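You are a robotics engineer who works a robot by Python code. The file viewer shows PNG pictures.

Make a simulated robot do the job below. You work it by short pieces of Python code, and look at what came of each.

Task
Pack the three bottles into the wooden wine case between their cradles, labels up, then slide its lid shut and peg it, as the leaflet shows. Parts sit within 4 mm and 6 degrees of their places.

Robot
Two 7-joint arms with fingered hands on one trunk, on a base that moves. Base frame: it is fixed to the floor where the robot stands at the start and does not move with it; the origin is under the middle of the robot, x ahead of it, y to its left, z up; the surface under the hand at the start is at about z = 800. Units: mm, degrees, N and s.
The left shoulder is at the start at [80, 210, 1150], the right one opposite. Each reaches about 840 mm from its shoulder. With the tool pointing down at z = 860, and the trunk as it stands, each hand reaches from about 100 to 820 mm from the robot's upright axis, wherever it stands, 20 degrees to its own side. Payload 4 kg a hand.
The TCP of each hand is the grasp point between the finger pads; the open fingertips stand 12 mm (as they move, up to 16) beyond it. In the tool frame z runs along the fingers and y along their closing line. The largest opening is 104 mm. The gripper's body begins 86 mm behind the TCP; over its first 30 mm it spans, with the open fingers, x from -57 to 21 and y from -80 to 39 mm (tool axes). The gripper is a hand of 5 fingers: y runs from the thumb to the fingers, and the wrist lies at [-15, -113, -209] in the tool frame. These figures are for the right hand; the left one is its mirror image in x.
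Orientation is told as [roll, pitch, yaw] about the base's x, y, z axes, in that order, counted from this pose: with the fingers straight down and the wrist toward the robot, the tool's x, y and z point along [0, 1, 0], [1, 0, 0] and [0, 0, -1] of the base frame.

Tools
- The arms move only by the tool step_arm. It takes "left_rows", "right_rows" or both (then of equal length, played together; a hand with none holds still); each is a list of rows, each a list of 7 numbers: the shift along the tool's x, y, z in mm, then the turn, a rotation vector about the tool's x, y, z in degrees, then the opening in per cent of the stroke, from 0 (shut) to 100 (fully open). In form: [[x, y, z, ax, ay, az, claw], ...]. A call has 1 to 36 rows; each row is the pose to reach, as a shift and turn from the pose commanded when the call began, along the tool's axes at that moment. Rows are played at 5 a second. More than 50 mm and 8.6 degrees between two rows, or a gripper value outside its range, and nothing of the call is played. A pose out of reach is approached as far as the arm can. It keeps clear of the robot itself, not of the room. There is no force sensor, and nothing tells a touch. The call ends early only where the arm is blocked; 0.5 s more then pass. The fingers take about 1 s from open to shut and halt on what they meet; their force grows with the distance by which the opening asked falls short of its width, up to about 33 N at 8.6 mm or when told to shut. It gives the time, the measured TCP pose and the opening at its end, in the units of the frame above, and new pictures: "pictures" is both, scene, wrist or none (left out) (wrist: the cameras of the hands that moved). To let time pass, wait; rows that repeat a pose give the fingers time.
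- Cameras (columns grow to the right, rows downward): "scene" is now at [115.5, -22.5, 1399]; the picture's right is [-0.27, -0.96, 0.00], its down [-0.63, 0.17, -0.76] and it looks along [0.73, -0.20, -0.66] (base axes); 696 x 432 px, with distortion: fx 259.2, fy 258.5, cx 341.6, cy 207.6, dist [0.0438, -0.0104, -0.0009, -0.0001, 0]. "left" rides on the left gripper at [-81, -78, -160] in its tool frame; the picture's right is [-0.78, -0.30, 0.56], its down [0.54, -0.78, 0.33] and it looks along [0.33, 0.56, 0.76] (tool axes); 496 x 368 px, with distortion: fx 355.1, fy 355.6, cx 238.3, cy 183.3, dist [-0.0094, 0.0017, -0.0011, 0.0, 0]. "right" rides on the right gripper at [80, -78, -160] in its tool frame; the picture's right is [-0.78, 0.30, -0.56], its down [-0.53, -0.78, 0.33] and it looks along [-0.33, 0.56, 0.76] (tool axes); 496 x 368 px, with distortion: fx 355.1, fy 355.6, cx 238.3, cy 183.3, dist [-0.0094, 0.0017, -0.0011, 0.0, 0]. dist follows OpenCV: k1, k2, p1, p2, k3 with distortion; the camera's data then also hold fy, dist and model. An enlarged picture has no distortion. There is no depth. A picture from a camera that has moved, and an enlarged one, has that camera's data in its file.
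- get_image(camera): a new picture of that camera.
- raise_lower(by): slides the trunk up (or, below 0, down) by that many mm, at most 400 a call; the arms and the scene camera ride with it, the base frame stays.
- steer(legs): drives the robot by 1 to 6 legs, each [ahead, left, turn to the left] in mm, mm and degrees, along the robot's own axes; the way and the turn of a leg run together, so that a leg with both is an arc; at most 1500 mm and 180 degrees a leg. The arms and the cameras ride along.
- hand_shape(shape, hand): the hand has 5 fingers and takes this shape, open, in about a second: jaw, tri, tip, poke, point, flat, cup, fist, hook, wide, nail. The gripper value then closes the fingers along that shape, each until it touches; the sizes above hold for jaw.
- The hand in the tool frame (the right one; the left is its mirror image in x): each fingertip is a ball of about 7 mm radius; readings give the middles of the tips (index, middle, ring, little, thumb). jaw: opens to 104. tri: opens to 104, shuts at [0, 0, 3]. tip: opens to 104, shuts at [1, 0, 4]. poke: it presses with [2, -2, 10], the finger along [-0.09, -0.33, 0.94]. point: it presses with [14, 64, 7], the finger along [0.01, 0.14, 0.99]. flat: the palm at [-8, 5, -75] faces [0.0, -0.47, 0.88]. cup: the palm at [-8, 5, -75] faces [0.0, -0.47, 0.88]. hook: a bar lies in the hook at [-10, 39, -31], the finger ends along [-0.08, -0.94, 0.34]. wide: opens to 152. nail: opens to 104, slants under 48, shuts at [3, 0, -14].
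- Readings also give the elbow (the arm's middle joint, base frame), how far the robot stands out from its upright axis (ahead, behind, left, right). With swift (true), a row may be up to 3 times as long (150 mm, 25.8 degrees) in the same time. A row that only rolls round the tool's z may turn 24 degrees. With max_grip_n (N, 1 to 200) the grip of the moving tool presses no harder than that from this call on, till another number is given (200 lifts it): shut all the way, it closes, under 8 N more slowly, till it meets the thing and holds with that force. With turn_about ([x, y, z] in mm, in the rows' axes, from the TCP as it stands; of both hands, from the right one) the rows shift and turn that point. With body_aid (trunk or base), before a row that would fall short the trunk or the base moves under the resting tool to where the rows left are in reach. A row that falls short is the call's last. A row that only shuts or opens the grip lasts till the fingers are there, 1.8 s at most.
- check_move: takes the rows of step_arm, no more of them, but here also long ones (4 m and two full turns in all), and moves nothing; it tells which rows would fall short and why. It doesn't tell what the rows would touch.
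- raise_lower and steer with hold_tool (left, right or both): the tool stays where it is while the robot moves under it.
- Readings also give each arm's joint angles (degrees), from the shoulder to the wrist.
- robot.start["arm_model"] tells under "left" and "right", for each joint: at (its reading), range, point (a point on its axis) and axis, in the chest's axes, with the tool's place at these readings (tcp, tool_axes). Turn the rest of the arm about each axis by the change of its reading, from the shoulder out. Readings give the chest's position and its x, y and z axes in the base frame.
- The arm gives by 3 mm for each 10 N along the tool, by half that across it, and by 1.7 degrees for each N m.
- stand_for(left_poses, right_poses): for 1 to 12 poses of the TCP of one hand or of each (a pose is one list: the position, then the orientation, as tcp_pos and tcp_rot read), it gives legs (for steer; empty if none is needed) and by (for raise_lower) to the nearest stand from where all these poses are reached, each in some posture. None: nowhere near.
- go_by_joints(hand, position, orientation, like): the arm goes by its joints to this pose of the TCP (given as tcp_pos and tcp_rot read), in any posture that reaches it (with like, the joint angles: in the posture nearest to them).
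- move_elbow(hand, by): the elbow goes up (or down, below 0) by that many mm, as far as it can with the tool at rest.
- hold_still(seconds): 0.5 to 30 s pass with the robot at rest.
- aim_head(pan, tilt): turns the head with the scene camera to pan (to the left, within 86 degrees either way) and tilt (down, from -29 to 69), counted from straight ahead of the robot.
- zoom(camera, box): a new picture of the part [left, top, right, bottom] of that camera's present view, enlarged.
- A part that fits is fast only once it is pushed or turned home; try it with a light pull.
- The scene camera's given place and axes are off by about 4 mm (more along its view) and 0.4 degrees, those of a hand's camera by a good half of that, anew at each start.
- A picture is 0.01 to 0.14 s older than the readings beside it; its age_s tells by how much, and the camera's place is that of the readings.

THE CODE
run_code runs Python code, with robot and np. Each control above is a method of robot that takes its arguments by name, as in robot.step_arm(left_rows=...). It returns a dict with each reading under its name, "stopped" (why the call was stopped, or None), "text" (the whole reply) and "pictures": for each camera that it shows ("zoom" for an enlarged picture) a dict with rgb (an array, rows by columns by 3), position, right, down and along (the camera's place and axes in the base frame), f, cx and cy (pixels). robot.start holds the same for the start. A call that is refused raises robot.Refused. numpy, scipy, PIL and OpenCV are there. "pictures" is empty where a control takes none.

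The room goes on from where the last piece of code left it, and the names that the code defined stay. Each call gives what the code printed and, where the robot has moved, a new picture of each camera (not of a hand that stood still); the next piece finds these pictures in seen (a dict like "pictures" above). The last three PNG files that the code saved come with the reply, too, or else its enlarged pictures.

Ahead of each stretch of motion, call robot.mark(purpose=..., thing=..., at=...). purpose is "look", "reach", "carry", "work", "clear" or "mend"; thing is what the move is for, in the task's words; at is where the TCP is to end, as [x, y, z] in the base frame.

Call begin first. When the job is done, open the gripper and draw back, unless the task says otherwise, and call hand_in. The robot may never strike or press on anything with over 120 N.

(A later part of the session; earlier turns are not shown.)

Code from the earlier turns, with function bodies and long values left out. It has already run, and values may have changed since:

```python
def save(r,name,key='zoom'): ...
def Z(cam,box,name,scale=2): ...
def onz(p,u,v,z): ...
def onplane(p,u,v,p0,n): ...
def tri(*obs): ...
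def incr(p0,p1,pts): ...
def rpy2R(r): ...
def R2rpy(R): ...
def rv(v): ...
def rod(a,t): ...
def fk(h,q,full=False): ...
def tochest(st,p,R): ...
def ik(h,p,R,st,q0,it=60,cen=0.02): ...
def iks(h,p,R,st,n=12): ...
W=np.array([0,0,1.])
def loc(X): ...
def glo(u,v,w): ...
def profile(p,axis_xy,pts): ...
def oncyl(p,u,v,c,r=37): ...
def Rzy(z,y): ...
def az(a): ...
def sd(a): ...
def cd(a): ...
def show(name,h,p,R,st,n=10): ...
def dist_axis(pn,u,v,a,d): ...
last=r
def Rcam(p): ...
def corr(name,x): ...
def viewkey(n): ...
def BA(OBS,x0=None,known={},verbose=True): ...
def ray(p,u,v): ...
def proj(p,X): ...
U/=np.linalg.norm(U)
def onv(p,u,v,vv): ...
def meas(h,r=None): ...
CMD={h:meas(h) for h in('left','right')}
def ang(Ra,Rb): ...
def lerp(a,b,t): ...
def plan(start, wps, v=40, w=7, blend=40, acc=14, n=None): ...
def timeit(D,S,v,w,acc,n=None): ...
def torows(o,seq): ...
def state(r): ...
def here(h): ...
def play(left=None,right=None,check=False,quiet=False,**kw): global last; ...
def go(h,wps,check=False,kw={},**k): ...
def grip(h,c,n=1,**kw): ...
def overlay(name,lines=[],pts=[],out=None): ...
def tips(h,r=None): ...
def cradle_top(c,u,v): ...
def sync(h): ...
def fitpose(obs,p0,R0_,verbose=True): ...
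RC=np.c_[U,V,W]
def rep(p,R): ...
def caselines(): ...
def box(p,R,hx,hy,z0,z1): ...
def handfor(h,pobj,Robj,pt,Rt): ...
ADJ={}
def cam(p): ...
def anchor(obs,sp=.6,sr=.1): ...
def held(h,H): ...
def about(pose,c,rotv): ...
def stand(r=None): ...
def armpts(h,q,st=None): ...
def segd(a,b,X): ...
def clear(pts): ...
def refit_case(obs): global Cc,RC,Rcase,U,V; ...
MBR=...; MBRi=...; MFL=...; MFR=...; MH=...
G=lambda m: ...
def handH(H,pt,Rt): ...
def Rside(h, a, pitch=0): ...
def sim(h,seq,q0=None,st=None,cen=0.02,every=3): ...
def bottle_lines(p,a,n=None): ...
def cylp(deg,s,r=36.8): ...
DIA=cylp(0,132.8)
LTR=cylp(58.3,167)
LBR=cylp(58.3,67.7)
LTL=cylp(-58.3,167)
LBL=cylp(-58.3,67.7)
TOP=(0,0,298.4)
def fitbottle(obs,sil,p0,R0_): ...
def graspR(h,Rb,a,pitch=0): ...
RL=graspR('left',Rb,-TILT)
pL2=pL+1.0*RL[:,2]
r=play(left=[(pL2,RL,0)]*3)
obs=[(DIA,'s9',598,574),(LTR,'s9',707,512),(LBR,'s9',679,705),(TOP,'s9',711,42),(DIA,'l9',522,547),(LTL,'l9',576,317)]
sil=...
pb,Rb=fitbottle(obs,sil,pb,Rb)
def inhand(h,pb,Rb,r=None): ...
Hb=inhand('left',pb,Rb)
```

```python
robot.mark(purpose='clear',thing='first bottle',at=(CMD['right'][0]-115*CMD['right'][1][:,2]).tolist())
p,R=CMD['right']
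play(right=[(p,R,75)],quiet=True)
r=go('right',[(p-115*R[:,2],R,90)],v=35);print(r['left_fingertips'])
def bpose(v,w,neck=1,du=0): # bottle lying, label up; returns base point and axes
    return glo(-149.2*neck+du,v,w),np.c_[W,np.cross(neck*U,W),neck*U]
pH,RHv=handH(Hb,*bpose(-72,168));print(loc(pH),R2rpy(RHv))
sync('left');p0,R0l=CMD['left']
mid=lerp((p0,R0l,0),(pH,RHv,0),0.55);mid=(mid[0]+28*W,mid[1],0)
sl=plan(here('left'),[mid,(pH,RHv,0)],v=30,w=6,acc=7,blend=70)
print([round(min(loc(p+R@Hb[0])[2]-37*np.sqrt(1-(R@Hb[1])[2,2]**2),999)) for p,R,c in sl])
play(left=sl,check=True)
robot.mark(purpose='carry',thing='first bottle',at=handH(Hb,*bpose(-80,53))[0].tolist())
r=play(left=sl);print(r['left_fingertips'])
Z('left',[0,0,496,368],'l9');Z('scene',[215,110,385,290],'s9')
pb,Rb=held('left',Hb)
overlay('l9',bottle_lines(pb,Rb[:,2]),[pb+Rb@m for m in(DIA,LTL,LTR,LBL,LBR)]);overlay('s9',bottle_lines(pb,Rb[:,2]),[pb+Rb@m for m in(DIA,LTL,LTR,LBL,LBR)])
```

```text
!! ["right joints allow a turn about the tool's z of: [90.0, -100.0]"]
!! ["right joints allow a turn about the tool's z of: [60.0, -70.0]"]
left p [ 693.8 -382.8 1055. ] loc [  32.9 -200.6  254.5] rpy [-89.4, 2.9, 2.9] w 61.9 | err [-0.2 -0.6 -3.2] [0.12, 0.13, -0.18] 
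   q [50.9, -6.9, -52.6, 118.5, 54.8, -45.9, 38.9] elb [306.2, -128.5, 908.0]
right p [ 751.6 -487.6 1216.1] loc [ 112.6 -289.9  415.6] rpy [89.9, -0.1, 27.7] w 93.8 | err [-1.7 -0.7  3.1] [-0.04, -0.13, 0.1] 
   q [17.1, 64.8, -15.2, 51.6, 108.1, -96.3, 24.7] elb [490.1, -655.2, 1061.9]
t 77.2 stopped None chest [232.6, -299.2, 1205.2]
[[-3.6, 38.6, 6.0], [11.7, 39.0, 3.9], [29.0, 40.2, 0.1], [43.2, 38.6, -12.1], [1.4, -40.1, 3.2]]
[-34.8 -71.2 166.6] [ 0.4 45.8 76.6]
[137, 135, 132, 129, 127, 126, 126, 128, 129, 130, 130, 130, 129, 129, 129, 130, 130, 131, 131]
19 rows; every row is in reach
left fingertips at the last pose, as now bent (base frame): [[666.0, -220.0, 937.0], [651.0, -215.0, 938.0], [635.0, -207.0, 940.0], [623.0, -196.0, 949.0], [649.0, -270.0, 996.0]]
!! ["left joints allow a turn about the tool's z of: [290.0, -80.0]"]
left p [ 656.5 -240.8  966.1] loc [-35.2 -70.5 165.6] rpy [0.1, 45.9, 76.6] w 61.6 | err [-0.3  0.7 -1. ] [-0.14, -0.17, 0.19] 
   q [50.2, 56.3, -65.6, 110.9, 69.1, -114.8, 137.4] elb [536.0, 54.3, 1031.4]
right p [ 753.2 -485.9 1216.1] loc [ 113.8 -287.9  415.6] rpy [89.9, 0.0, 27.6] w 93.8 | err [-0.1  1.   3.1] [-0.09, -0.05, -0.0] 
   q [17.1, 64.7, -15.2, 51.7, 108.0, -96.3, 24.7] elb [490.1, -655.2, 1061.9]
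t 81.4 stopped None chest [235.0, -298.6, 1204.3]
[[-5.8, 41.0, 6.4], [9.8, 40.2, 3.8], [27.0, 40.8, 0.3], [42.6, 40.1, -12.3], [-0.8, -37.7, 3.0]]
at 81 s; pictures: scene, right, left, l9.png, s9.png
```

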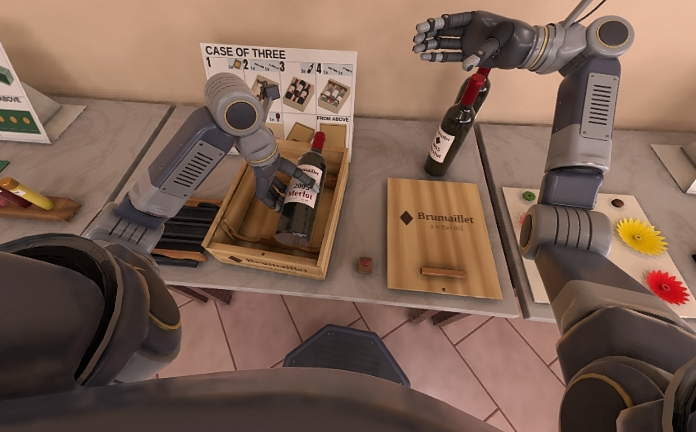

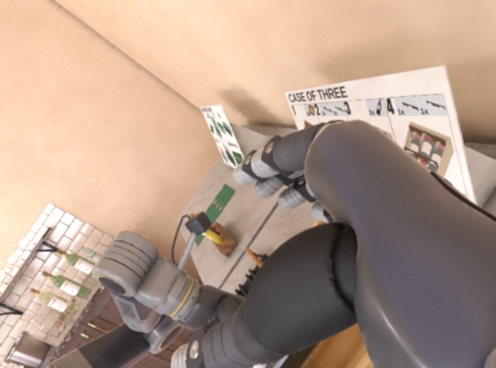

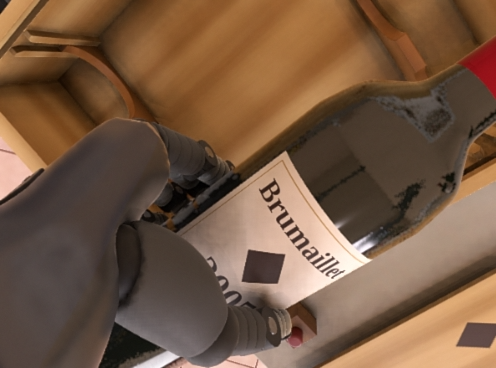

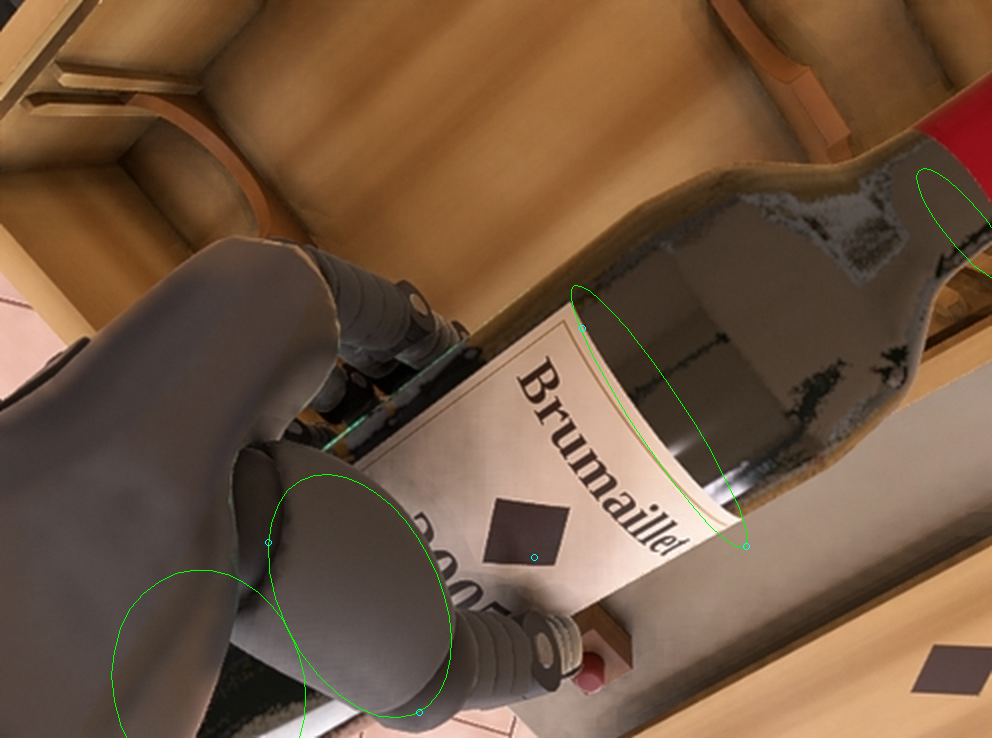

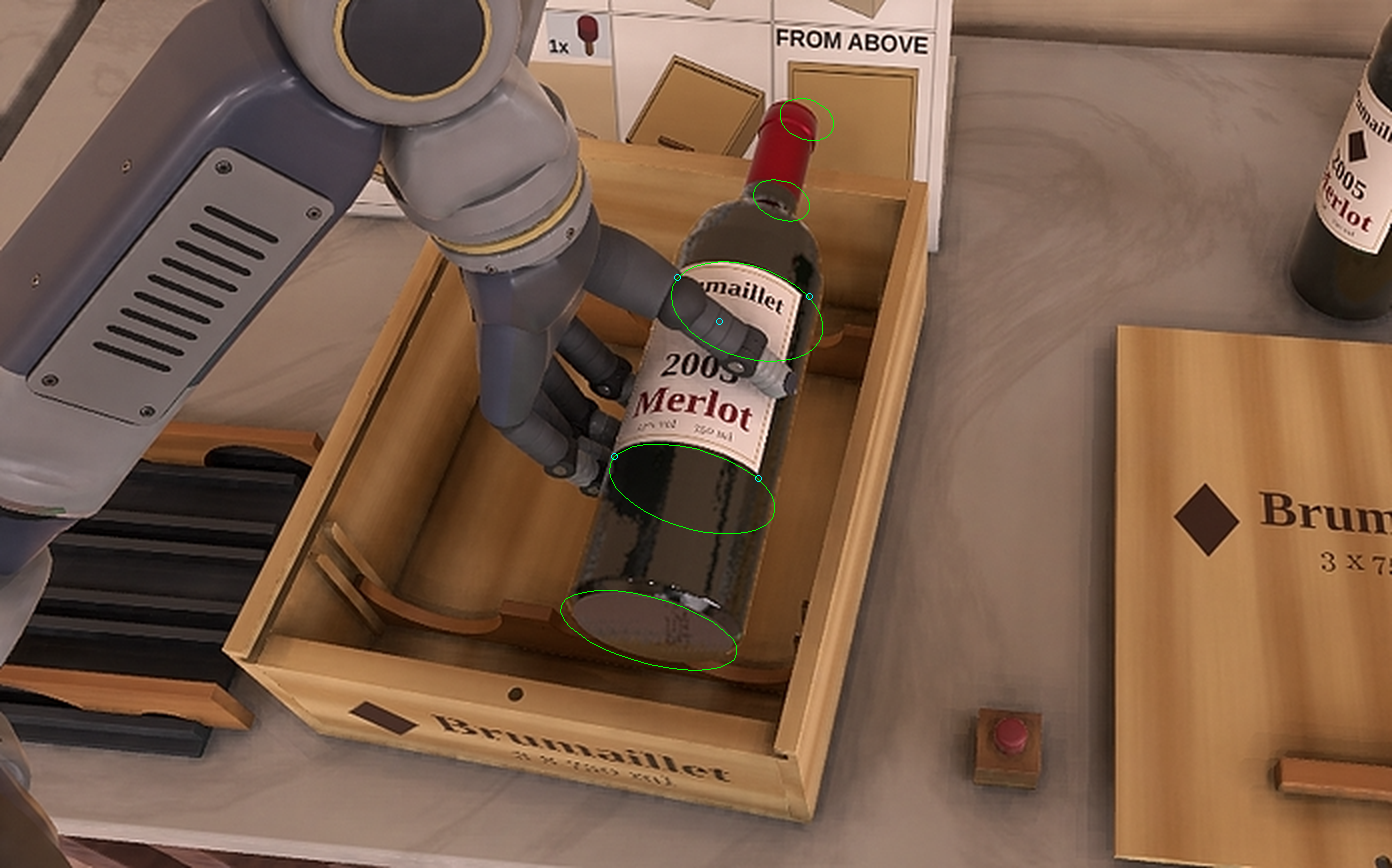

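```python
Z('scene',[260,120,350,260],'s9b');overlay('s9',caselines());overlay('l9',[])
```

```text
at 81 s; pictures: s9b.png, s9.png, l9.png
```

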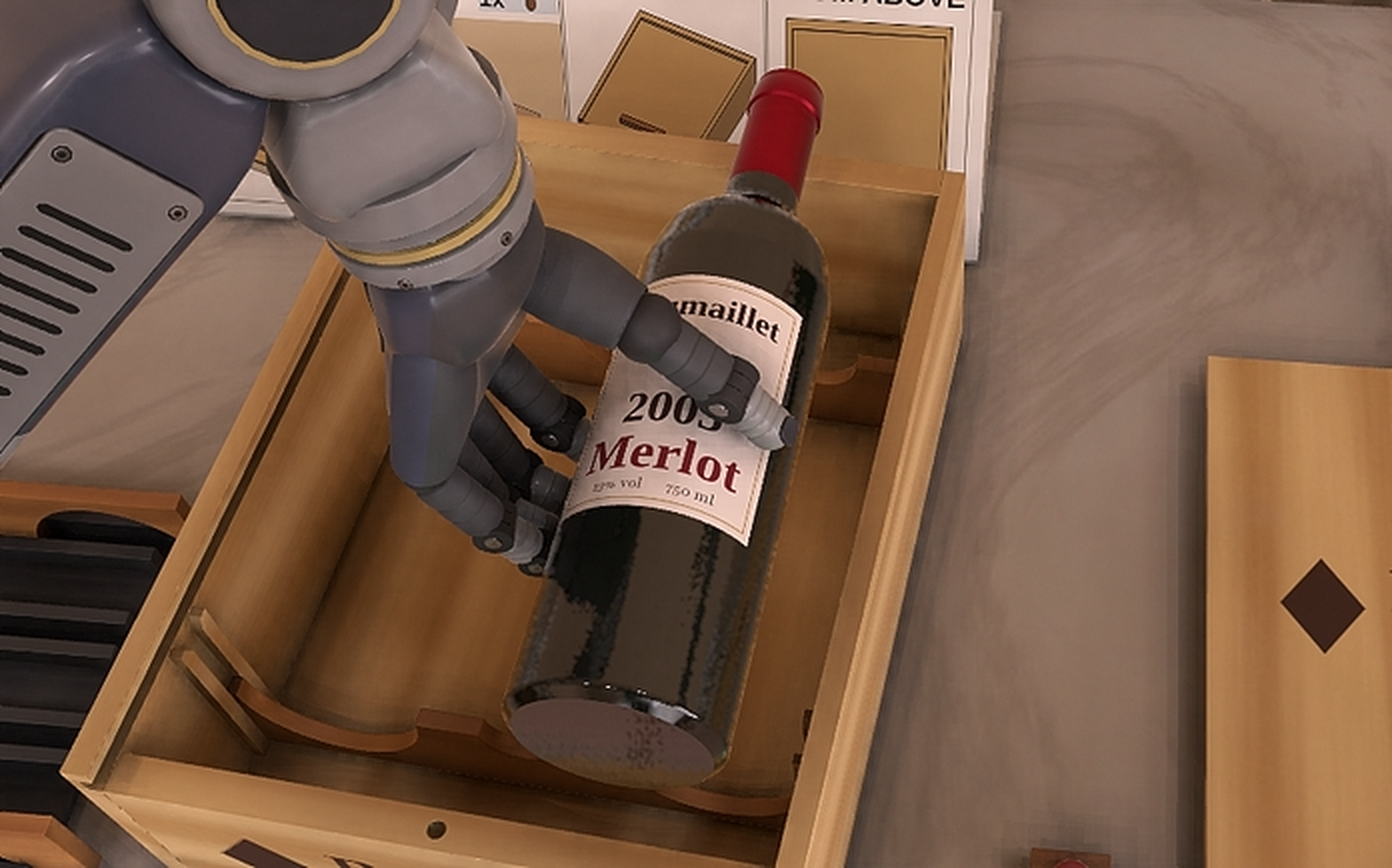

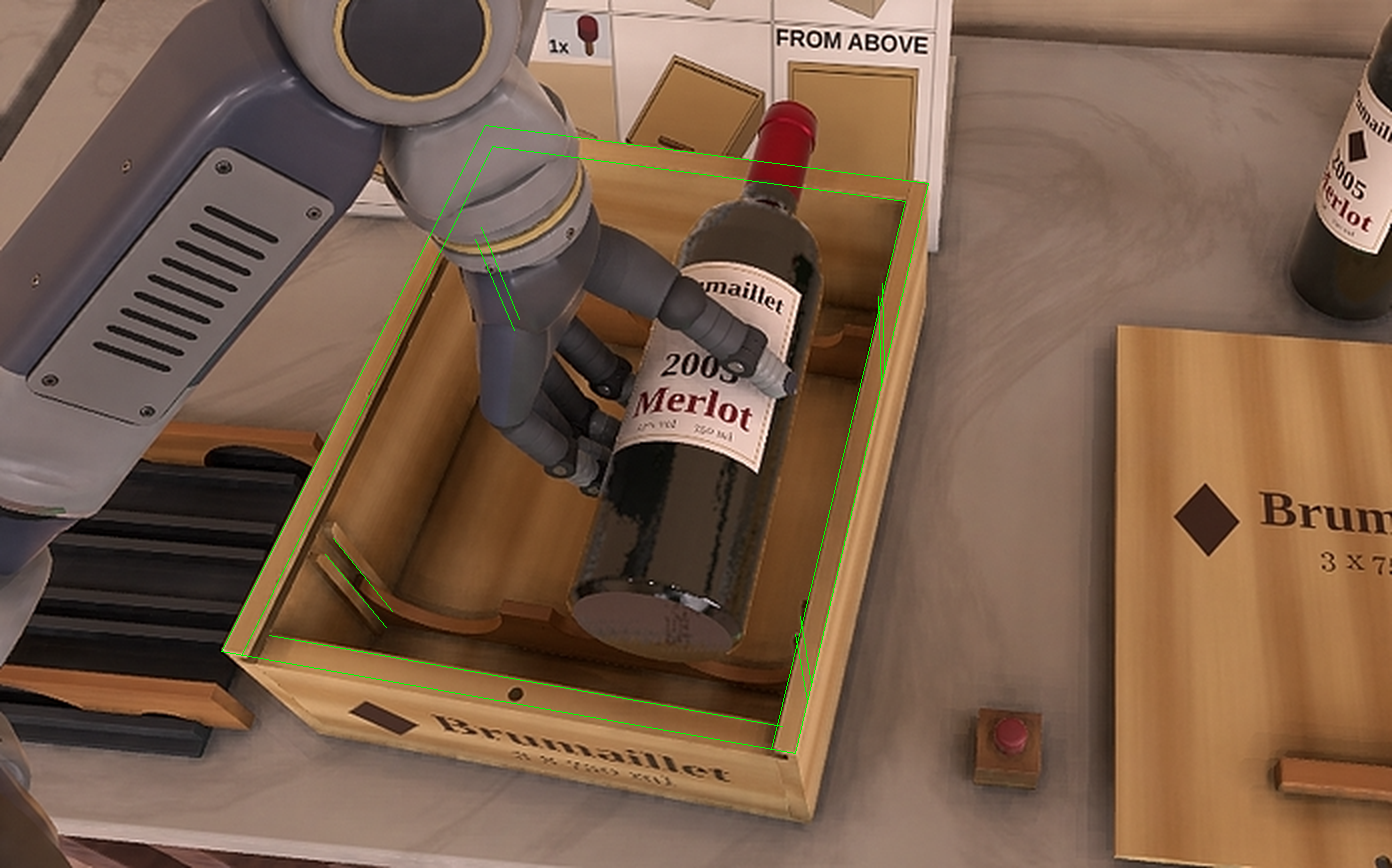

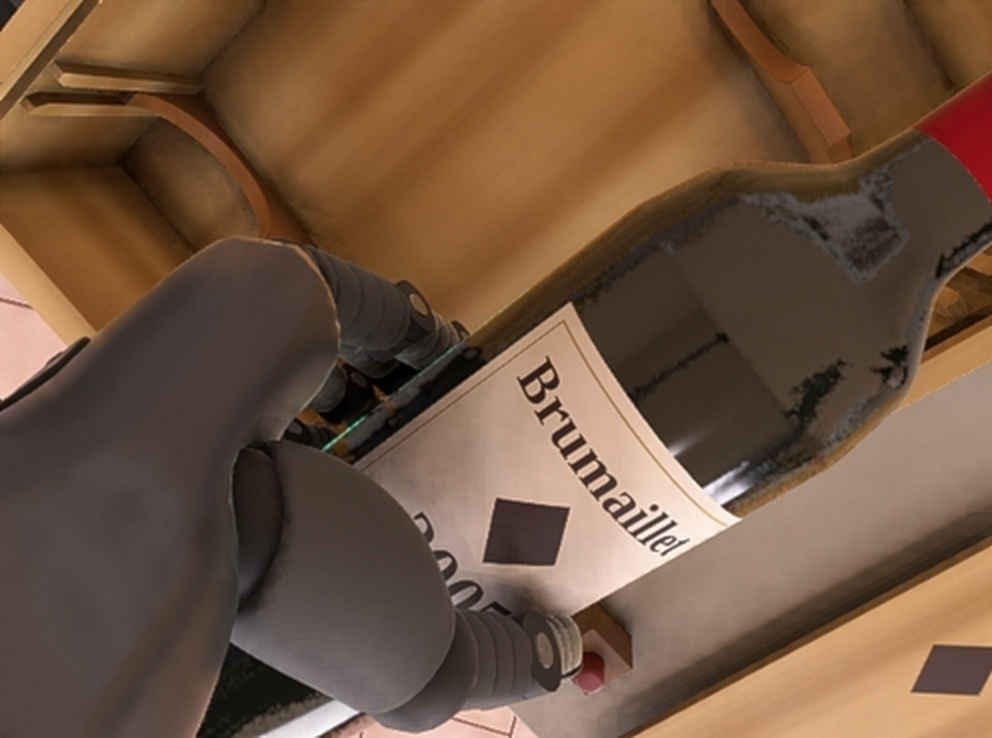

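```python
anchor([(G(MH),'s9',515,694),(G(MFR),'s9',798,753),(G(MFL),'s9',223,650),(G(MBR),'s9',927,183)])
anchor([(glo(-154.9,122.8,8),'l9',121,158),(glo(107.7,-37.5,53),'l9',812,68),(glo(107.7,-64.5,53),'l9',851,133),(glo(99.7,-37.5,53),'l9',789,86)],sp=1.2,sr=.15)
obs=[(LTR,'s9b',804,319),(LBR,'s9b',748,547),((0,0,0),'s9b',613,741),(DIA,'l9',527,532),(LTL,'l9',570,302)]
sil=[(36.9,'s9b',504,705),(36.9,'s9b',733,740),(36.9,'s9b',828,300),(36.9,'s9b',645,270),(14.6,'s9b',738,150),(14.6,'s9b',808,165),(36.9,'l9',600,234),(36.9,'l9',400,387),(36.9,'l9',790,490),(14.6,'l9',960,97)]
pb,Rb=fitbottle(obs,sil,pb,Rb);Hb=inhand('left',pb,Rb)
print('base',loc(pb),'top',loc(pb+298.4*Rb[:,2]),'label',RC.T@Rb[:,0]*57.3)
for t in tips('left'): d=Rb.T@(t-pb);print(round(np.hypot(d[0],d[1]),1),round(np.degrees(np.arctan2(d[1],d[0]))),round(d[2]))
pF,RF=handH(Hb,*bpose(-80,53));print(loc(pF),R2rpy(RF),[loc(pF+RF@f) for f in last['left_fingertips']])
```

```text
anchor [-0.16, 0.13, -0.09, -0.04, -0.01, 0.04] [ 1.   0.6 -2.1 -0.4 -0.4  0.3  1.5 -0.2]
anchor [-0.43, 1.2, -1.5, -0.14, -0.03, -0.24] [-1.4  2.5 -0.9  0.5  1.   0.4  0.7 -2. ]
res [-2, -3, -2, 0, -1, 7, 3, -1, 0, 3, -3, -1, -8, -6, -1, -1, 1, 3, 1, -2]
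axis crosses x=0 at [ 0.   1.1 -1.4] s= 114.2 axis [-0.999, 0.042, -0.026] label angle 45.5
base [-149.3  -73.1  167.4] top [148.8 -61.8 163.3] label [ 0.8  0.3 57.3]
40.4 -147 121
39.8 -143 106
40.8 -137 89
42.5 -119 74
39.0 51 113
[-35.1 -81.8  52.8] [-1.  45.5 73.6] [array([-27.7, -57.9,  19.1]), array([-43.2, -55.9,  21.3]), array([-60.3, -52.1,  23.1]), array([-75.6, -42.9,  32.3]), array([ -35.9, -110.3,   77.6])]
at 81 s; pictures: none, as the robot has not moved
```

```python
sync('left')
W_=lambda v,w,sp:(*handH(Hb,*bpose(v,w)),0,sp)
r=go('left',[W_(-73,150,12),W_(-75,95,16),W_(-79.5,66,10),W_(-80,58,5)],v=16,w=3,acc=5,blend=10);print(r['left_fingertips'])
pb,Rb=held('left',Hb);print(loc(pb),loc(pb+298.4*Rb[:,2]))
Z('left',[0,0,496,368],'l9');Z('scene',[260,140,350,280],'s9')
overlay('l9',bottle_lines(pb,Rb[:,2]),[pb+Rb@m for m in(DIA,LTL,LTR,LBL,LBR)]);overlay('s9',bottle_lines(pb,Rb[:,2]),[pb+Rb@m for m in(DIA,LTL,LTR,LBL,LBR)])
```

```text
!! ["left joints allow a turn about the tool's z of: [90.0, -60.0]"]
left p [ 654.9 -252.2  858.5] loc [-34.2 -82.   58. ] rpy [-1.2, 45.6, 73.4] w 60.5 | err [ 0.8 -0.4  0.2] [-0.09, -0.13, -0.09] 
   q [58.1, 54.3, -90.3, 106.2, 61.0, -92.6, 132.4] elb [507.5, 77.0, 1027.7]
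right p [ 753.2 -486.1 1216.2] loc [ 113.8 -288.   415.7] rpy [89.9, 0.0, 27.6] w 93.8 | err [-0.1  0.8  3.2] [-0.09, -0.05, -0.0] 
   q [17.1, 64.9, -15.2, 51.7, 108.1, -96.2, 24.9] elb [489.3, -657.1, 1057.8]
t 83.9 stopped None chest [233.5, -300.1, 1203.9]
[[-5.8, 41.0, 6.4], [11.3, 41.0, 3.8], [28.3, 42.1, 0.8], [42.6, 40.1, -12.3], [0.4, -38.2, 3.0]]
[-148.3  -80.1   57.9] [150.1 -80.5  58.7]
at 84 s; pictures: scene, left, l9.png, s9.png
```

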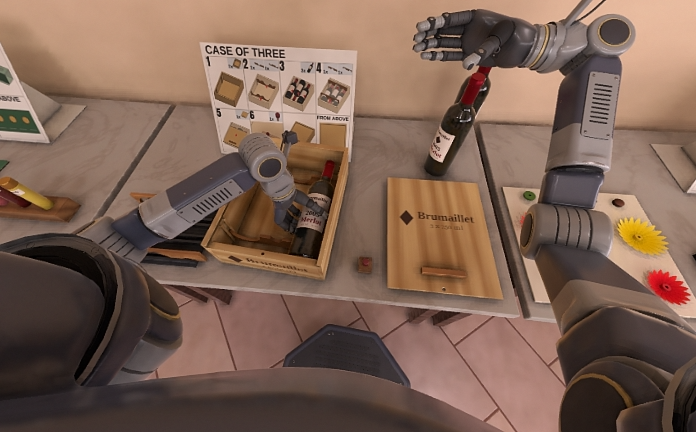

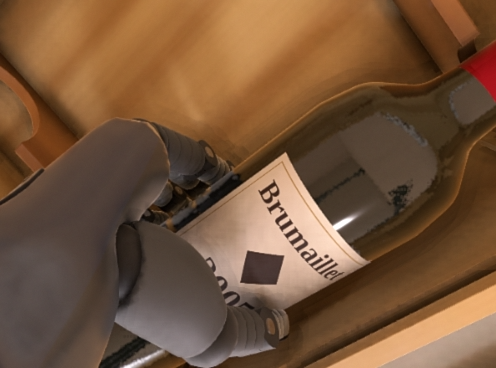

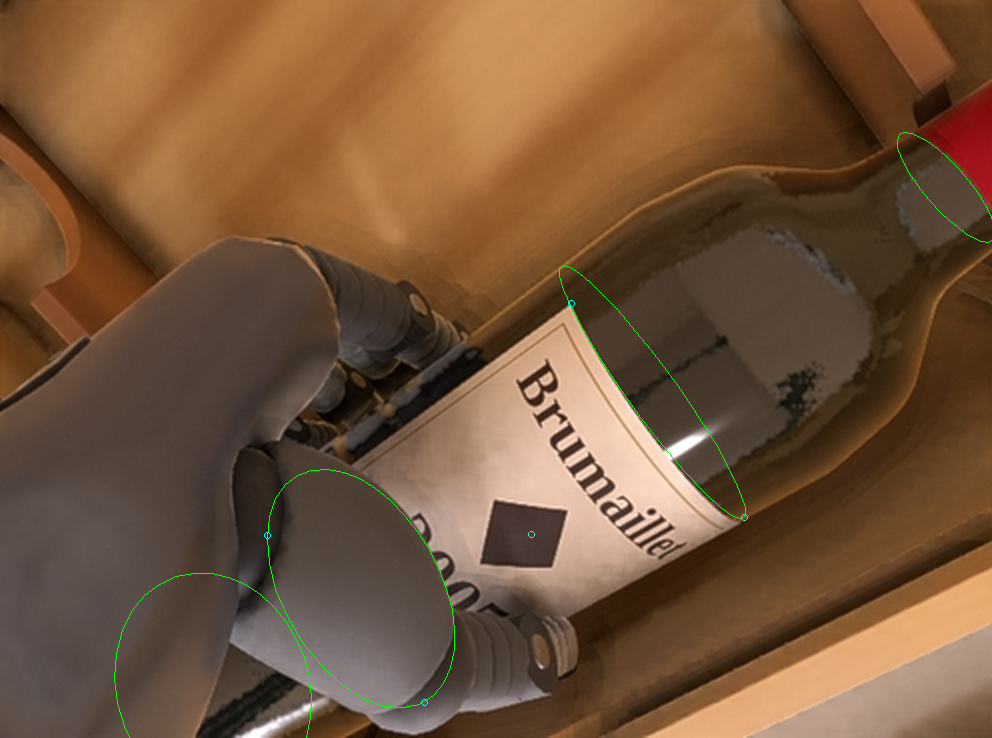

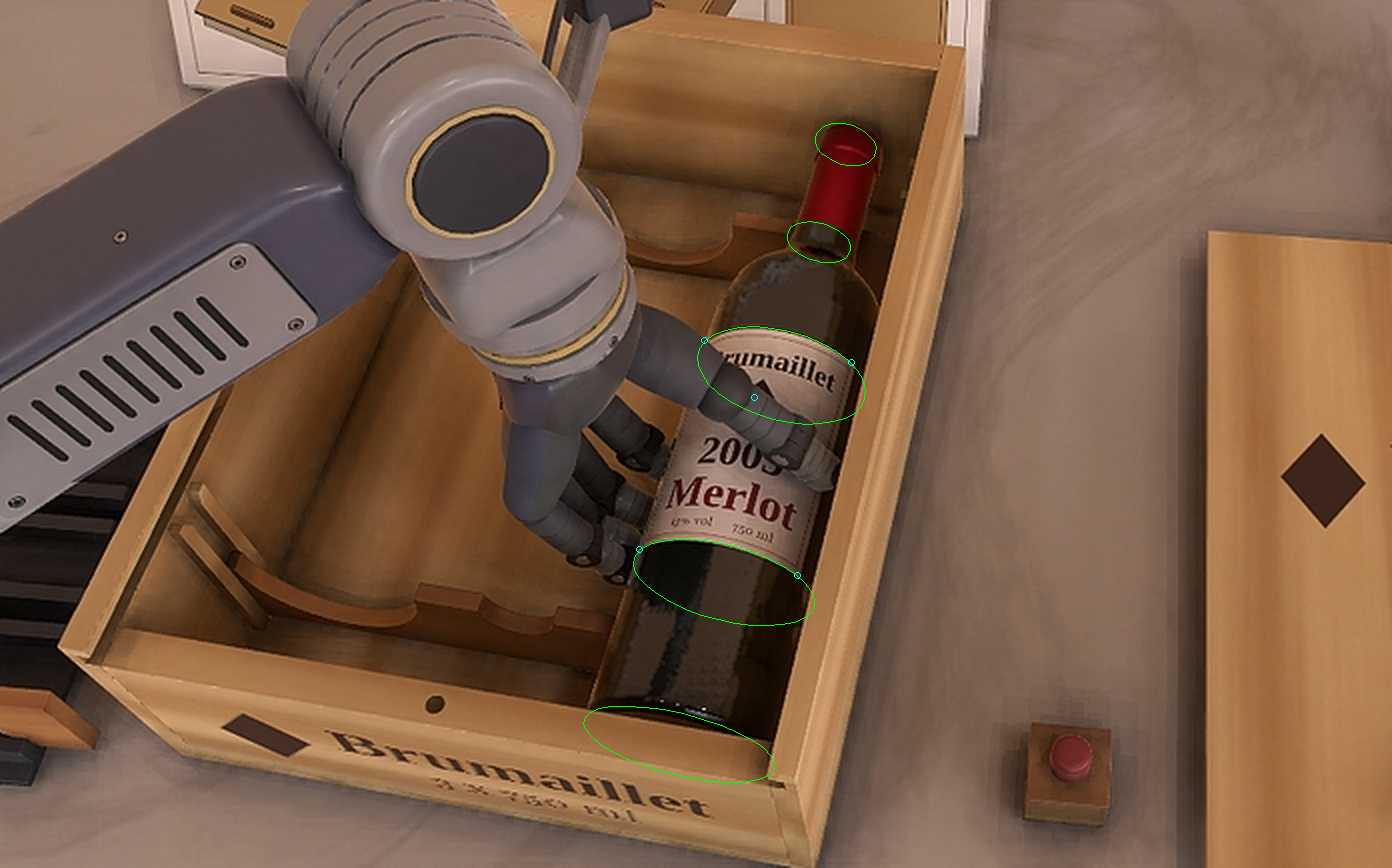

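```python
p,R=handH(Hb,*bpose(-79.8,50.5,du=-0.5))
r=go('left',[(p,R,0)],v=4,w=3,acc=3);print(r['left_fingertips'])
robot.mark(purpose='clear',thing='first bottle',at=(p-110*R[:,2]).tolist())
r=play(left=[(p,R,72)]*3);print(r['left_fingertips'])
Z('left',[0,0,496,368],'l9');Z('scene',[260,140,350,280],'s9')
pb,Rb=bpose(-80,53)
overlay('l9',bottle_lines(pb,Rb[:,2]),[pb+Rb@m for m in(DIA,LTL,LTR,LBL,LBR)]);overlay('s9',bottle_lines(pb,Rb[:,2]),[pb+Rb@m for m in(DIA,LTL,LTR,LBL,LBR)])
```

```text
!! ["left joints allow a turn about the tool's z of: [90.0, -60.0]"]
left p [ 653.9 -251.8  853.3] loc [-35.3 -81.8  52.8] rpy [-0.8, 45.6, 73.8] w 60.5 | err [ 0.2 -0.3  2.5] [-0.02, 0.14, 0.02] 
   q [58.2, 53.7, -90.8, 105.6, 60.5, -92.2, 132.1] elb [504.0, 76.9, 1026.6]
right p [ 753.2 -486.1 1215.9] loc [ 113.8 -288.   415.4] rpy [89.9, 0.0, 27.6] w 93.8 | err [-0.1  0.8  2.9] [-0.09, -0.05, -0.0] 
   q [17.0, 64.9, -15.2, 51.6, 108.1, -96.2, 24.8] elb [489.3, -657.1, 1057.8]
t 85.0 stopped None chest [233.3, -300.0, 1203.9]
[[-5.8, 41.0, 6.4], [11.3, 41.0, 3.8], [27.6, 40.4, 1.5], [42.6, 40.1, -12.3], [0.4, -38.2, 3.0]]
!! ["left joints allow a turn about the tool's z of: [90.0, -60.0]"]
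left p [ 653.7 -250.6  856.6] loc [-35.7 -80.7  56.1] rpy [-1.4, 45.6, 73.3] w 74.1 | err [0.  0.9 5.8] [-0.13, -0.26, -0.05] 
   q [58.3, 54.0, -90.5, 105.8, 60.6, -92.2, 131.8] elb [509.6, 76.6, 1026.3]
right p [ 751.1 -485.3 1215. ] loc [ 111.6 -287.7  414.5] rpy [89.9, 0.0, 27.6] w 93.8 | err [-2.2  1.6  2. ] [-0.09, -0.05, -0.0] 
   q [17.0, 65.0, -15.2, 51.4, 108.1, -96.3, 24.7] elb [489.5, -651.7, 1057.2]
t 86.5 stopped None chest [232.9, -299.6, 1202.3]
[[-6.4, 49.2, 4.2], [10.7, 45.2, 3.9], [27.8, 43.9, 0.6], [42.7, 45.8, -14.4], [0.8, -44.2, 2.8]]
at 87 s; pictures: scene, left, l9.png, s9.png
```

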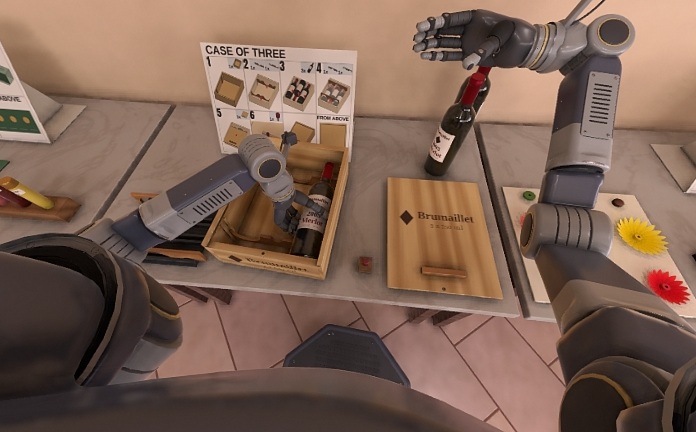

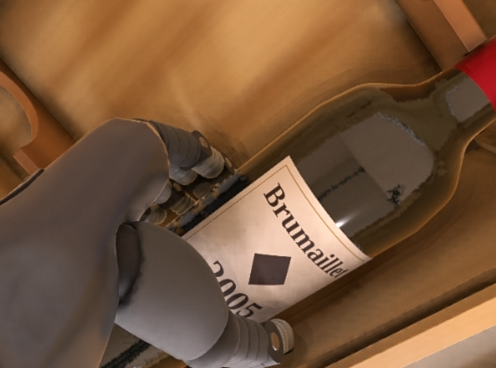

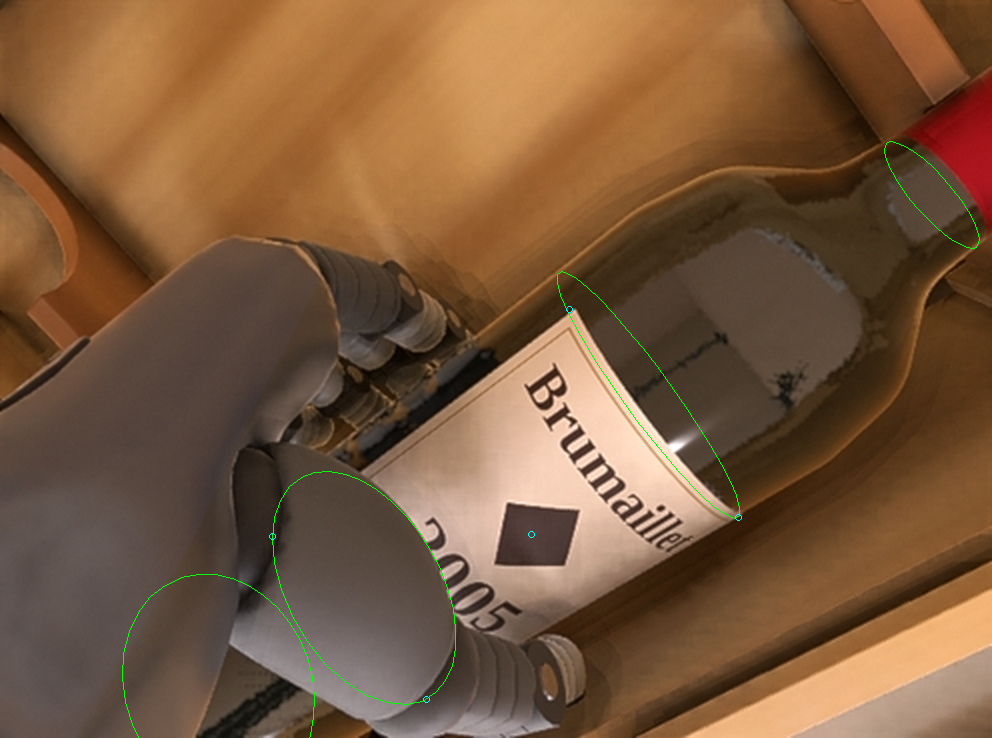

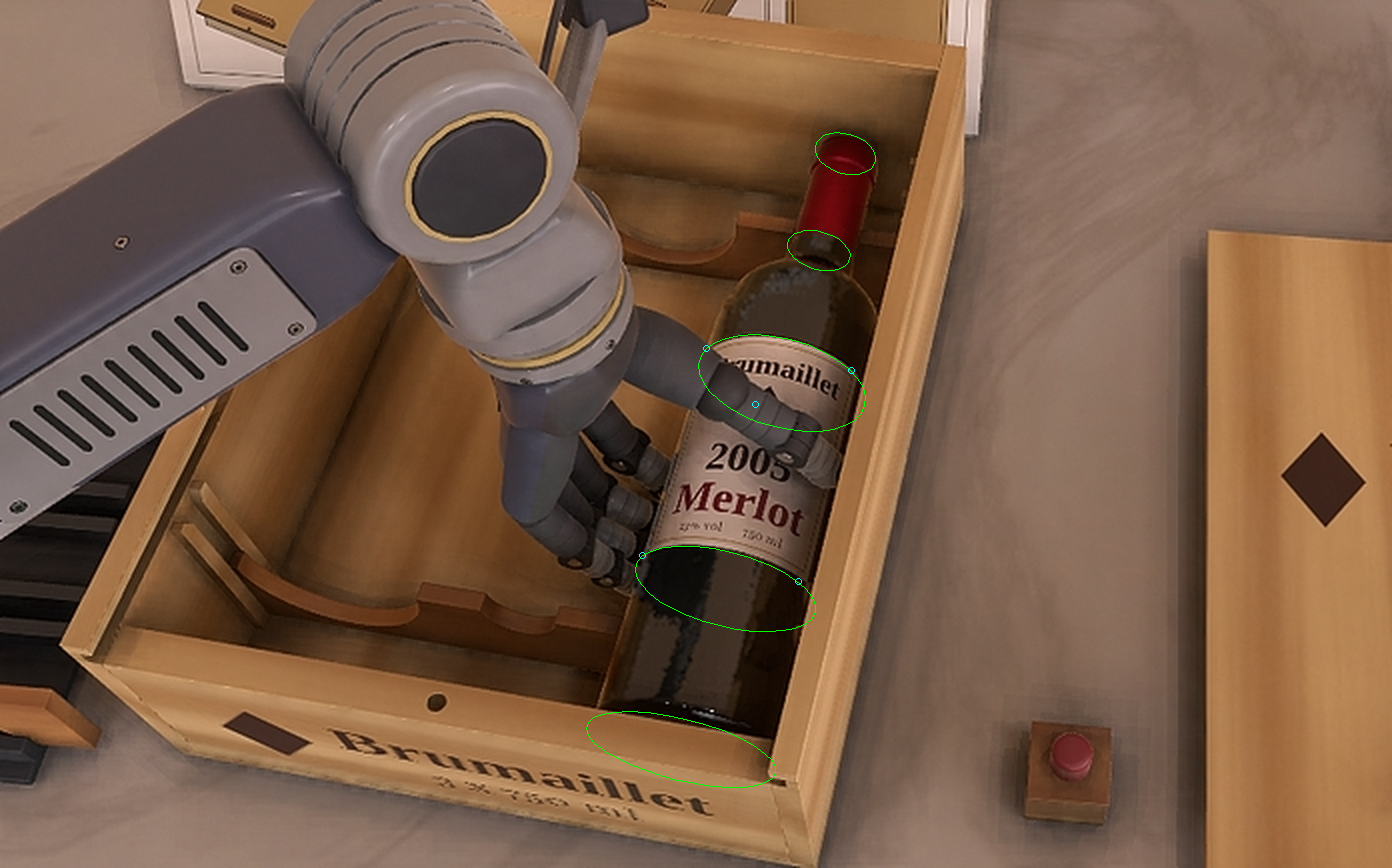

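```python
Z('scene',[290,160,340,240],'s9b');overlay('l9',[])
```

```text
at 90 s; pictures: s9b.png, l9.png
```

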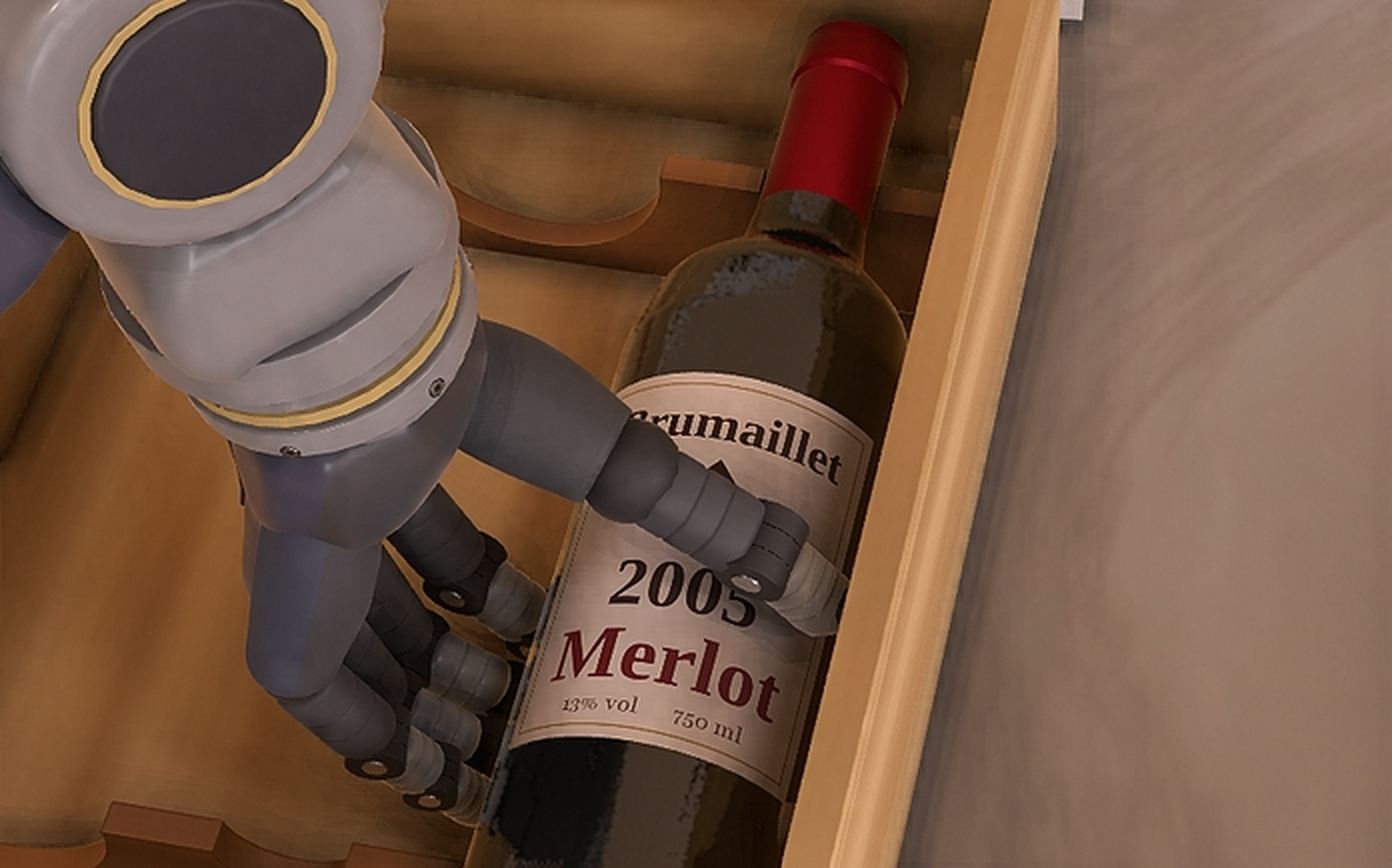

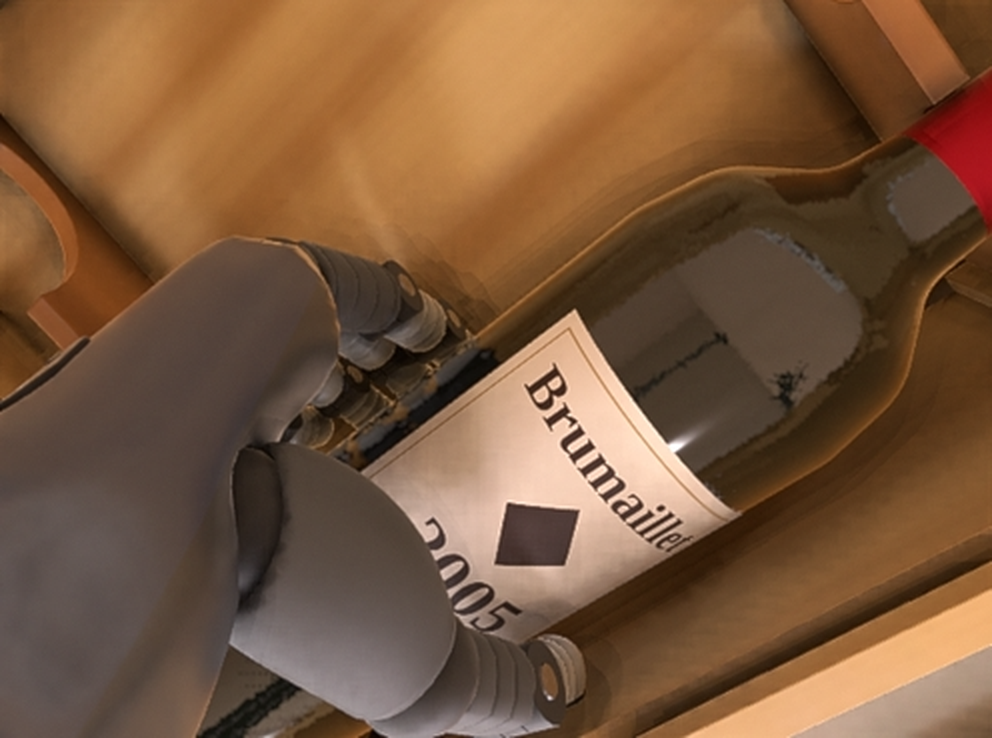

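```python
anchor([(G(MH),'s9',436,703),(G(MFL),'s9',61,646),(G(MBR),'s9',964,47),(glo(107.7,-37.5,53),'s9b',667,155)])
DT=cylp(0,143.6);DB=cylp(0,122)
obs=[(DT,'s9b',722,458),(LBL,'s9b',511,750),(DIA,'l9',537,535),(LTL,'l9',576,309)]
sil=[(36.9,'s9b',466,860),(36.9,'s9b',557,578),(36.9,'s9b',618,370),(14.6,'s9b',770,170),(14.6,'s9b',885,170),(36.9,'l9',600,242),(36.9,'l9',790,486),(14.6,'l9',960,95)]
pb,Rb=fitbottle(obs,sil,pb,Rb);Hx=inhand('left',pb,Rb)
print('base',loc(pb),'top',loc(pb+298.4*Rb[:,2]),'label',RC.T@Rb[:,0]*57.3)
for t in tips('left'): d=Rb.T@(t-pb);print(round(np.hypot(d[0],d[1]),1),round(np.degrees(np.arctan2(d[1],d[0]))),round(d[2]),loc(t))
def onbottle(pn,u,v,pb,Rb,r=36.9):
    o,d=ray(pn,u,v);o=Rb.T@(o-pb);d=Rb.T@d;A=d[:2]@d[:2];B=2*o[:2]@d[:2];C=o[:2]@o[:2]-r*r;X=o+d*(-B-np.sqrt(max(B*B-4*A*C,0)))/(2*A)
    return round(np.degrees(np.arctan2(X[1],X[0])),1),round(X[2],1)
for o in [('s9b',722,458),('s9b',511,750),('l9',537,535),('l9',576,309),('l9',578,510),('l9',495,564)]: print(o,onbottle(*o,*bpose(-80,53)))
```

```text
anchor [0.03, 0.09, -0.28, -0.04, -0.0, 0.06] [ 0.3 -0.1 -1.4  0.1  1.5  0.3 -6.2 -5.3]
res [-2, -1, -3, 5, 8, 0, 3, 4, 0, -2, 0, 0, 0, 2, 0, -2]
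axis crosses x=0 at [0.  3.2 4.5] s= 113.0 axis [-0.998, 0.06, -0.013] label angle 47.7
base [-148.6  -82.    52.6] top [149.7 -81.2  47.6] label [ 1.  -2.1 57.3]
45.6 -138 122 [-27.2 -49.7  18.1]
42.6 -137 105 [-44.4 -51.4  20.9]
42.6 -132 88 [-61.5 -49.1  23.8]
49.1 -114 73 [-75.9 -36.4  32.7]
47.3 40 109 [ -38.6 -113.5   85.7]
('s9b', 722, 458) (np.float64(6.5), np.float64(143.0))
('s9b', 511, 750) (np.float64(-46.0), np.float64(66.7))
('l9', 537, 535) (np.float64(1.2), np.float64(133.7))
('l9', 576, 309) (np.float64(-56.4), np.float64(168.4))
('l9', 578, 510) (np.float64(1.7), np.float64(144.7))
('l9', 495, 564) (np.float64(1.8), np.float64(121.3))
at 90 s; pictures: none, as the robot has not moved
```

```python
ADJ.pop(viewkey('s9'))
anchor([(G(MH),'s9',436,703),(G(MFL),'s9',61,646),(G(MBR),'s9',964,47),(G(MBRi),'s9',936,68),(glo(-170.4,-122.8,110.2),'s9',770,778)])
X,e=tri(('s9b',722,458),('l9',578,510));print(loc(X),e)
print('cradle corners',loc(onz('s9b',667,155,853.5)),loc(onz('s9b',766,170,853.5)),loc(onz('s9b',111,802,853.5)),loc(onz('s9b',222,819,853.5)),loc(onz('s9b',352,843,853.5)))
def bottle_sil(name,p,a):
    o=cam(name)['position'];L=[[],[]]
    for s,r in[(3,36.9),(190,36.9),(200,35),(215,26),(225,18.5),(235,14.6),(280,14.6),(298,14.6)]:
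        c=p+a*s;d=o-c;d=d-a*(d@a);D=np.linalg.norm(d);d/=D;n=np.cross(a,d);al=np.arccos(r/D)
        for k,sg in enumerate((1,-1)): L[k].append(c+r*(np.cos(al)*d+sg*np.sin(al)*n))
    return L
def label_lines(p,R): return [[p+R@cylp(t,167) for t in np.linspace(-58.3,58.3,15)]+[p+R@cylp(t,67.7) for t in np.linspace(58.3,-58.3,15)]+[p+R@LTL],[p+R@m for m in(DT,cylp(14,132.8),DB,cylp(-14,132.8),DT)]]
def showb(name,pb,Rb,extra=[],pts=[]): overlay(name,bottle_sil(name,pb,Rb[:,2])+label_lines(pb,Rb)+extra,pts)
showb('s9b',*bpose(-80,53),caselines());showb('l9',*bpose(-80,53),caselines()+box(glo(103.7,0,53),RC,4,122.2,0,-45))
```

```text
anchor [-0.25, -0.2, 0.25, -0.05, -0.01, 0.09] [ 0.9  1.2 -1.1  1.6  2.1  0.6  1.3  2.  -2.9 -5.1]
[ -5.2 -83.   87.1] [0.8077061017498681, 0.8077061017498444]
cradle corners [106.3 -39.5  53. ] [106.  -66.3  53. ] [-99.8  40.2  53. ] [-99.4  13.9  53. ] [-99.8 -17.1  53. ]
at 90 s; pictures: s9b.png, l9.png
```

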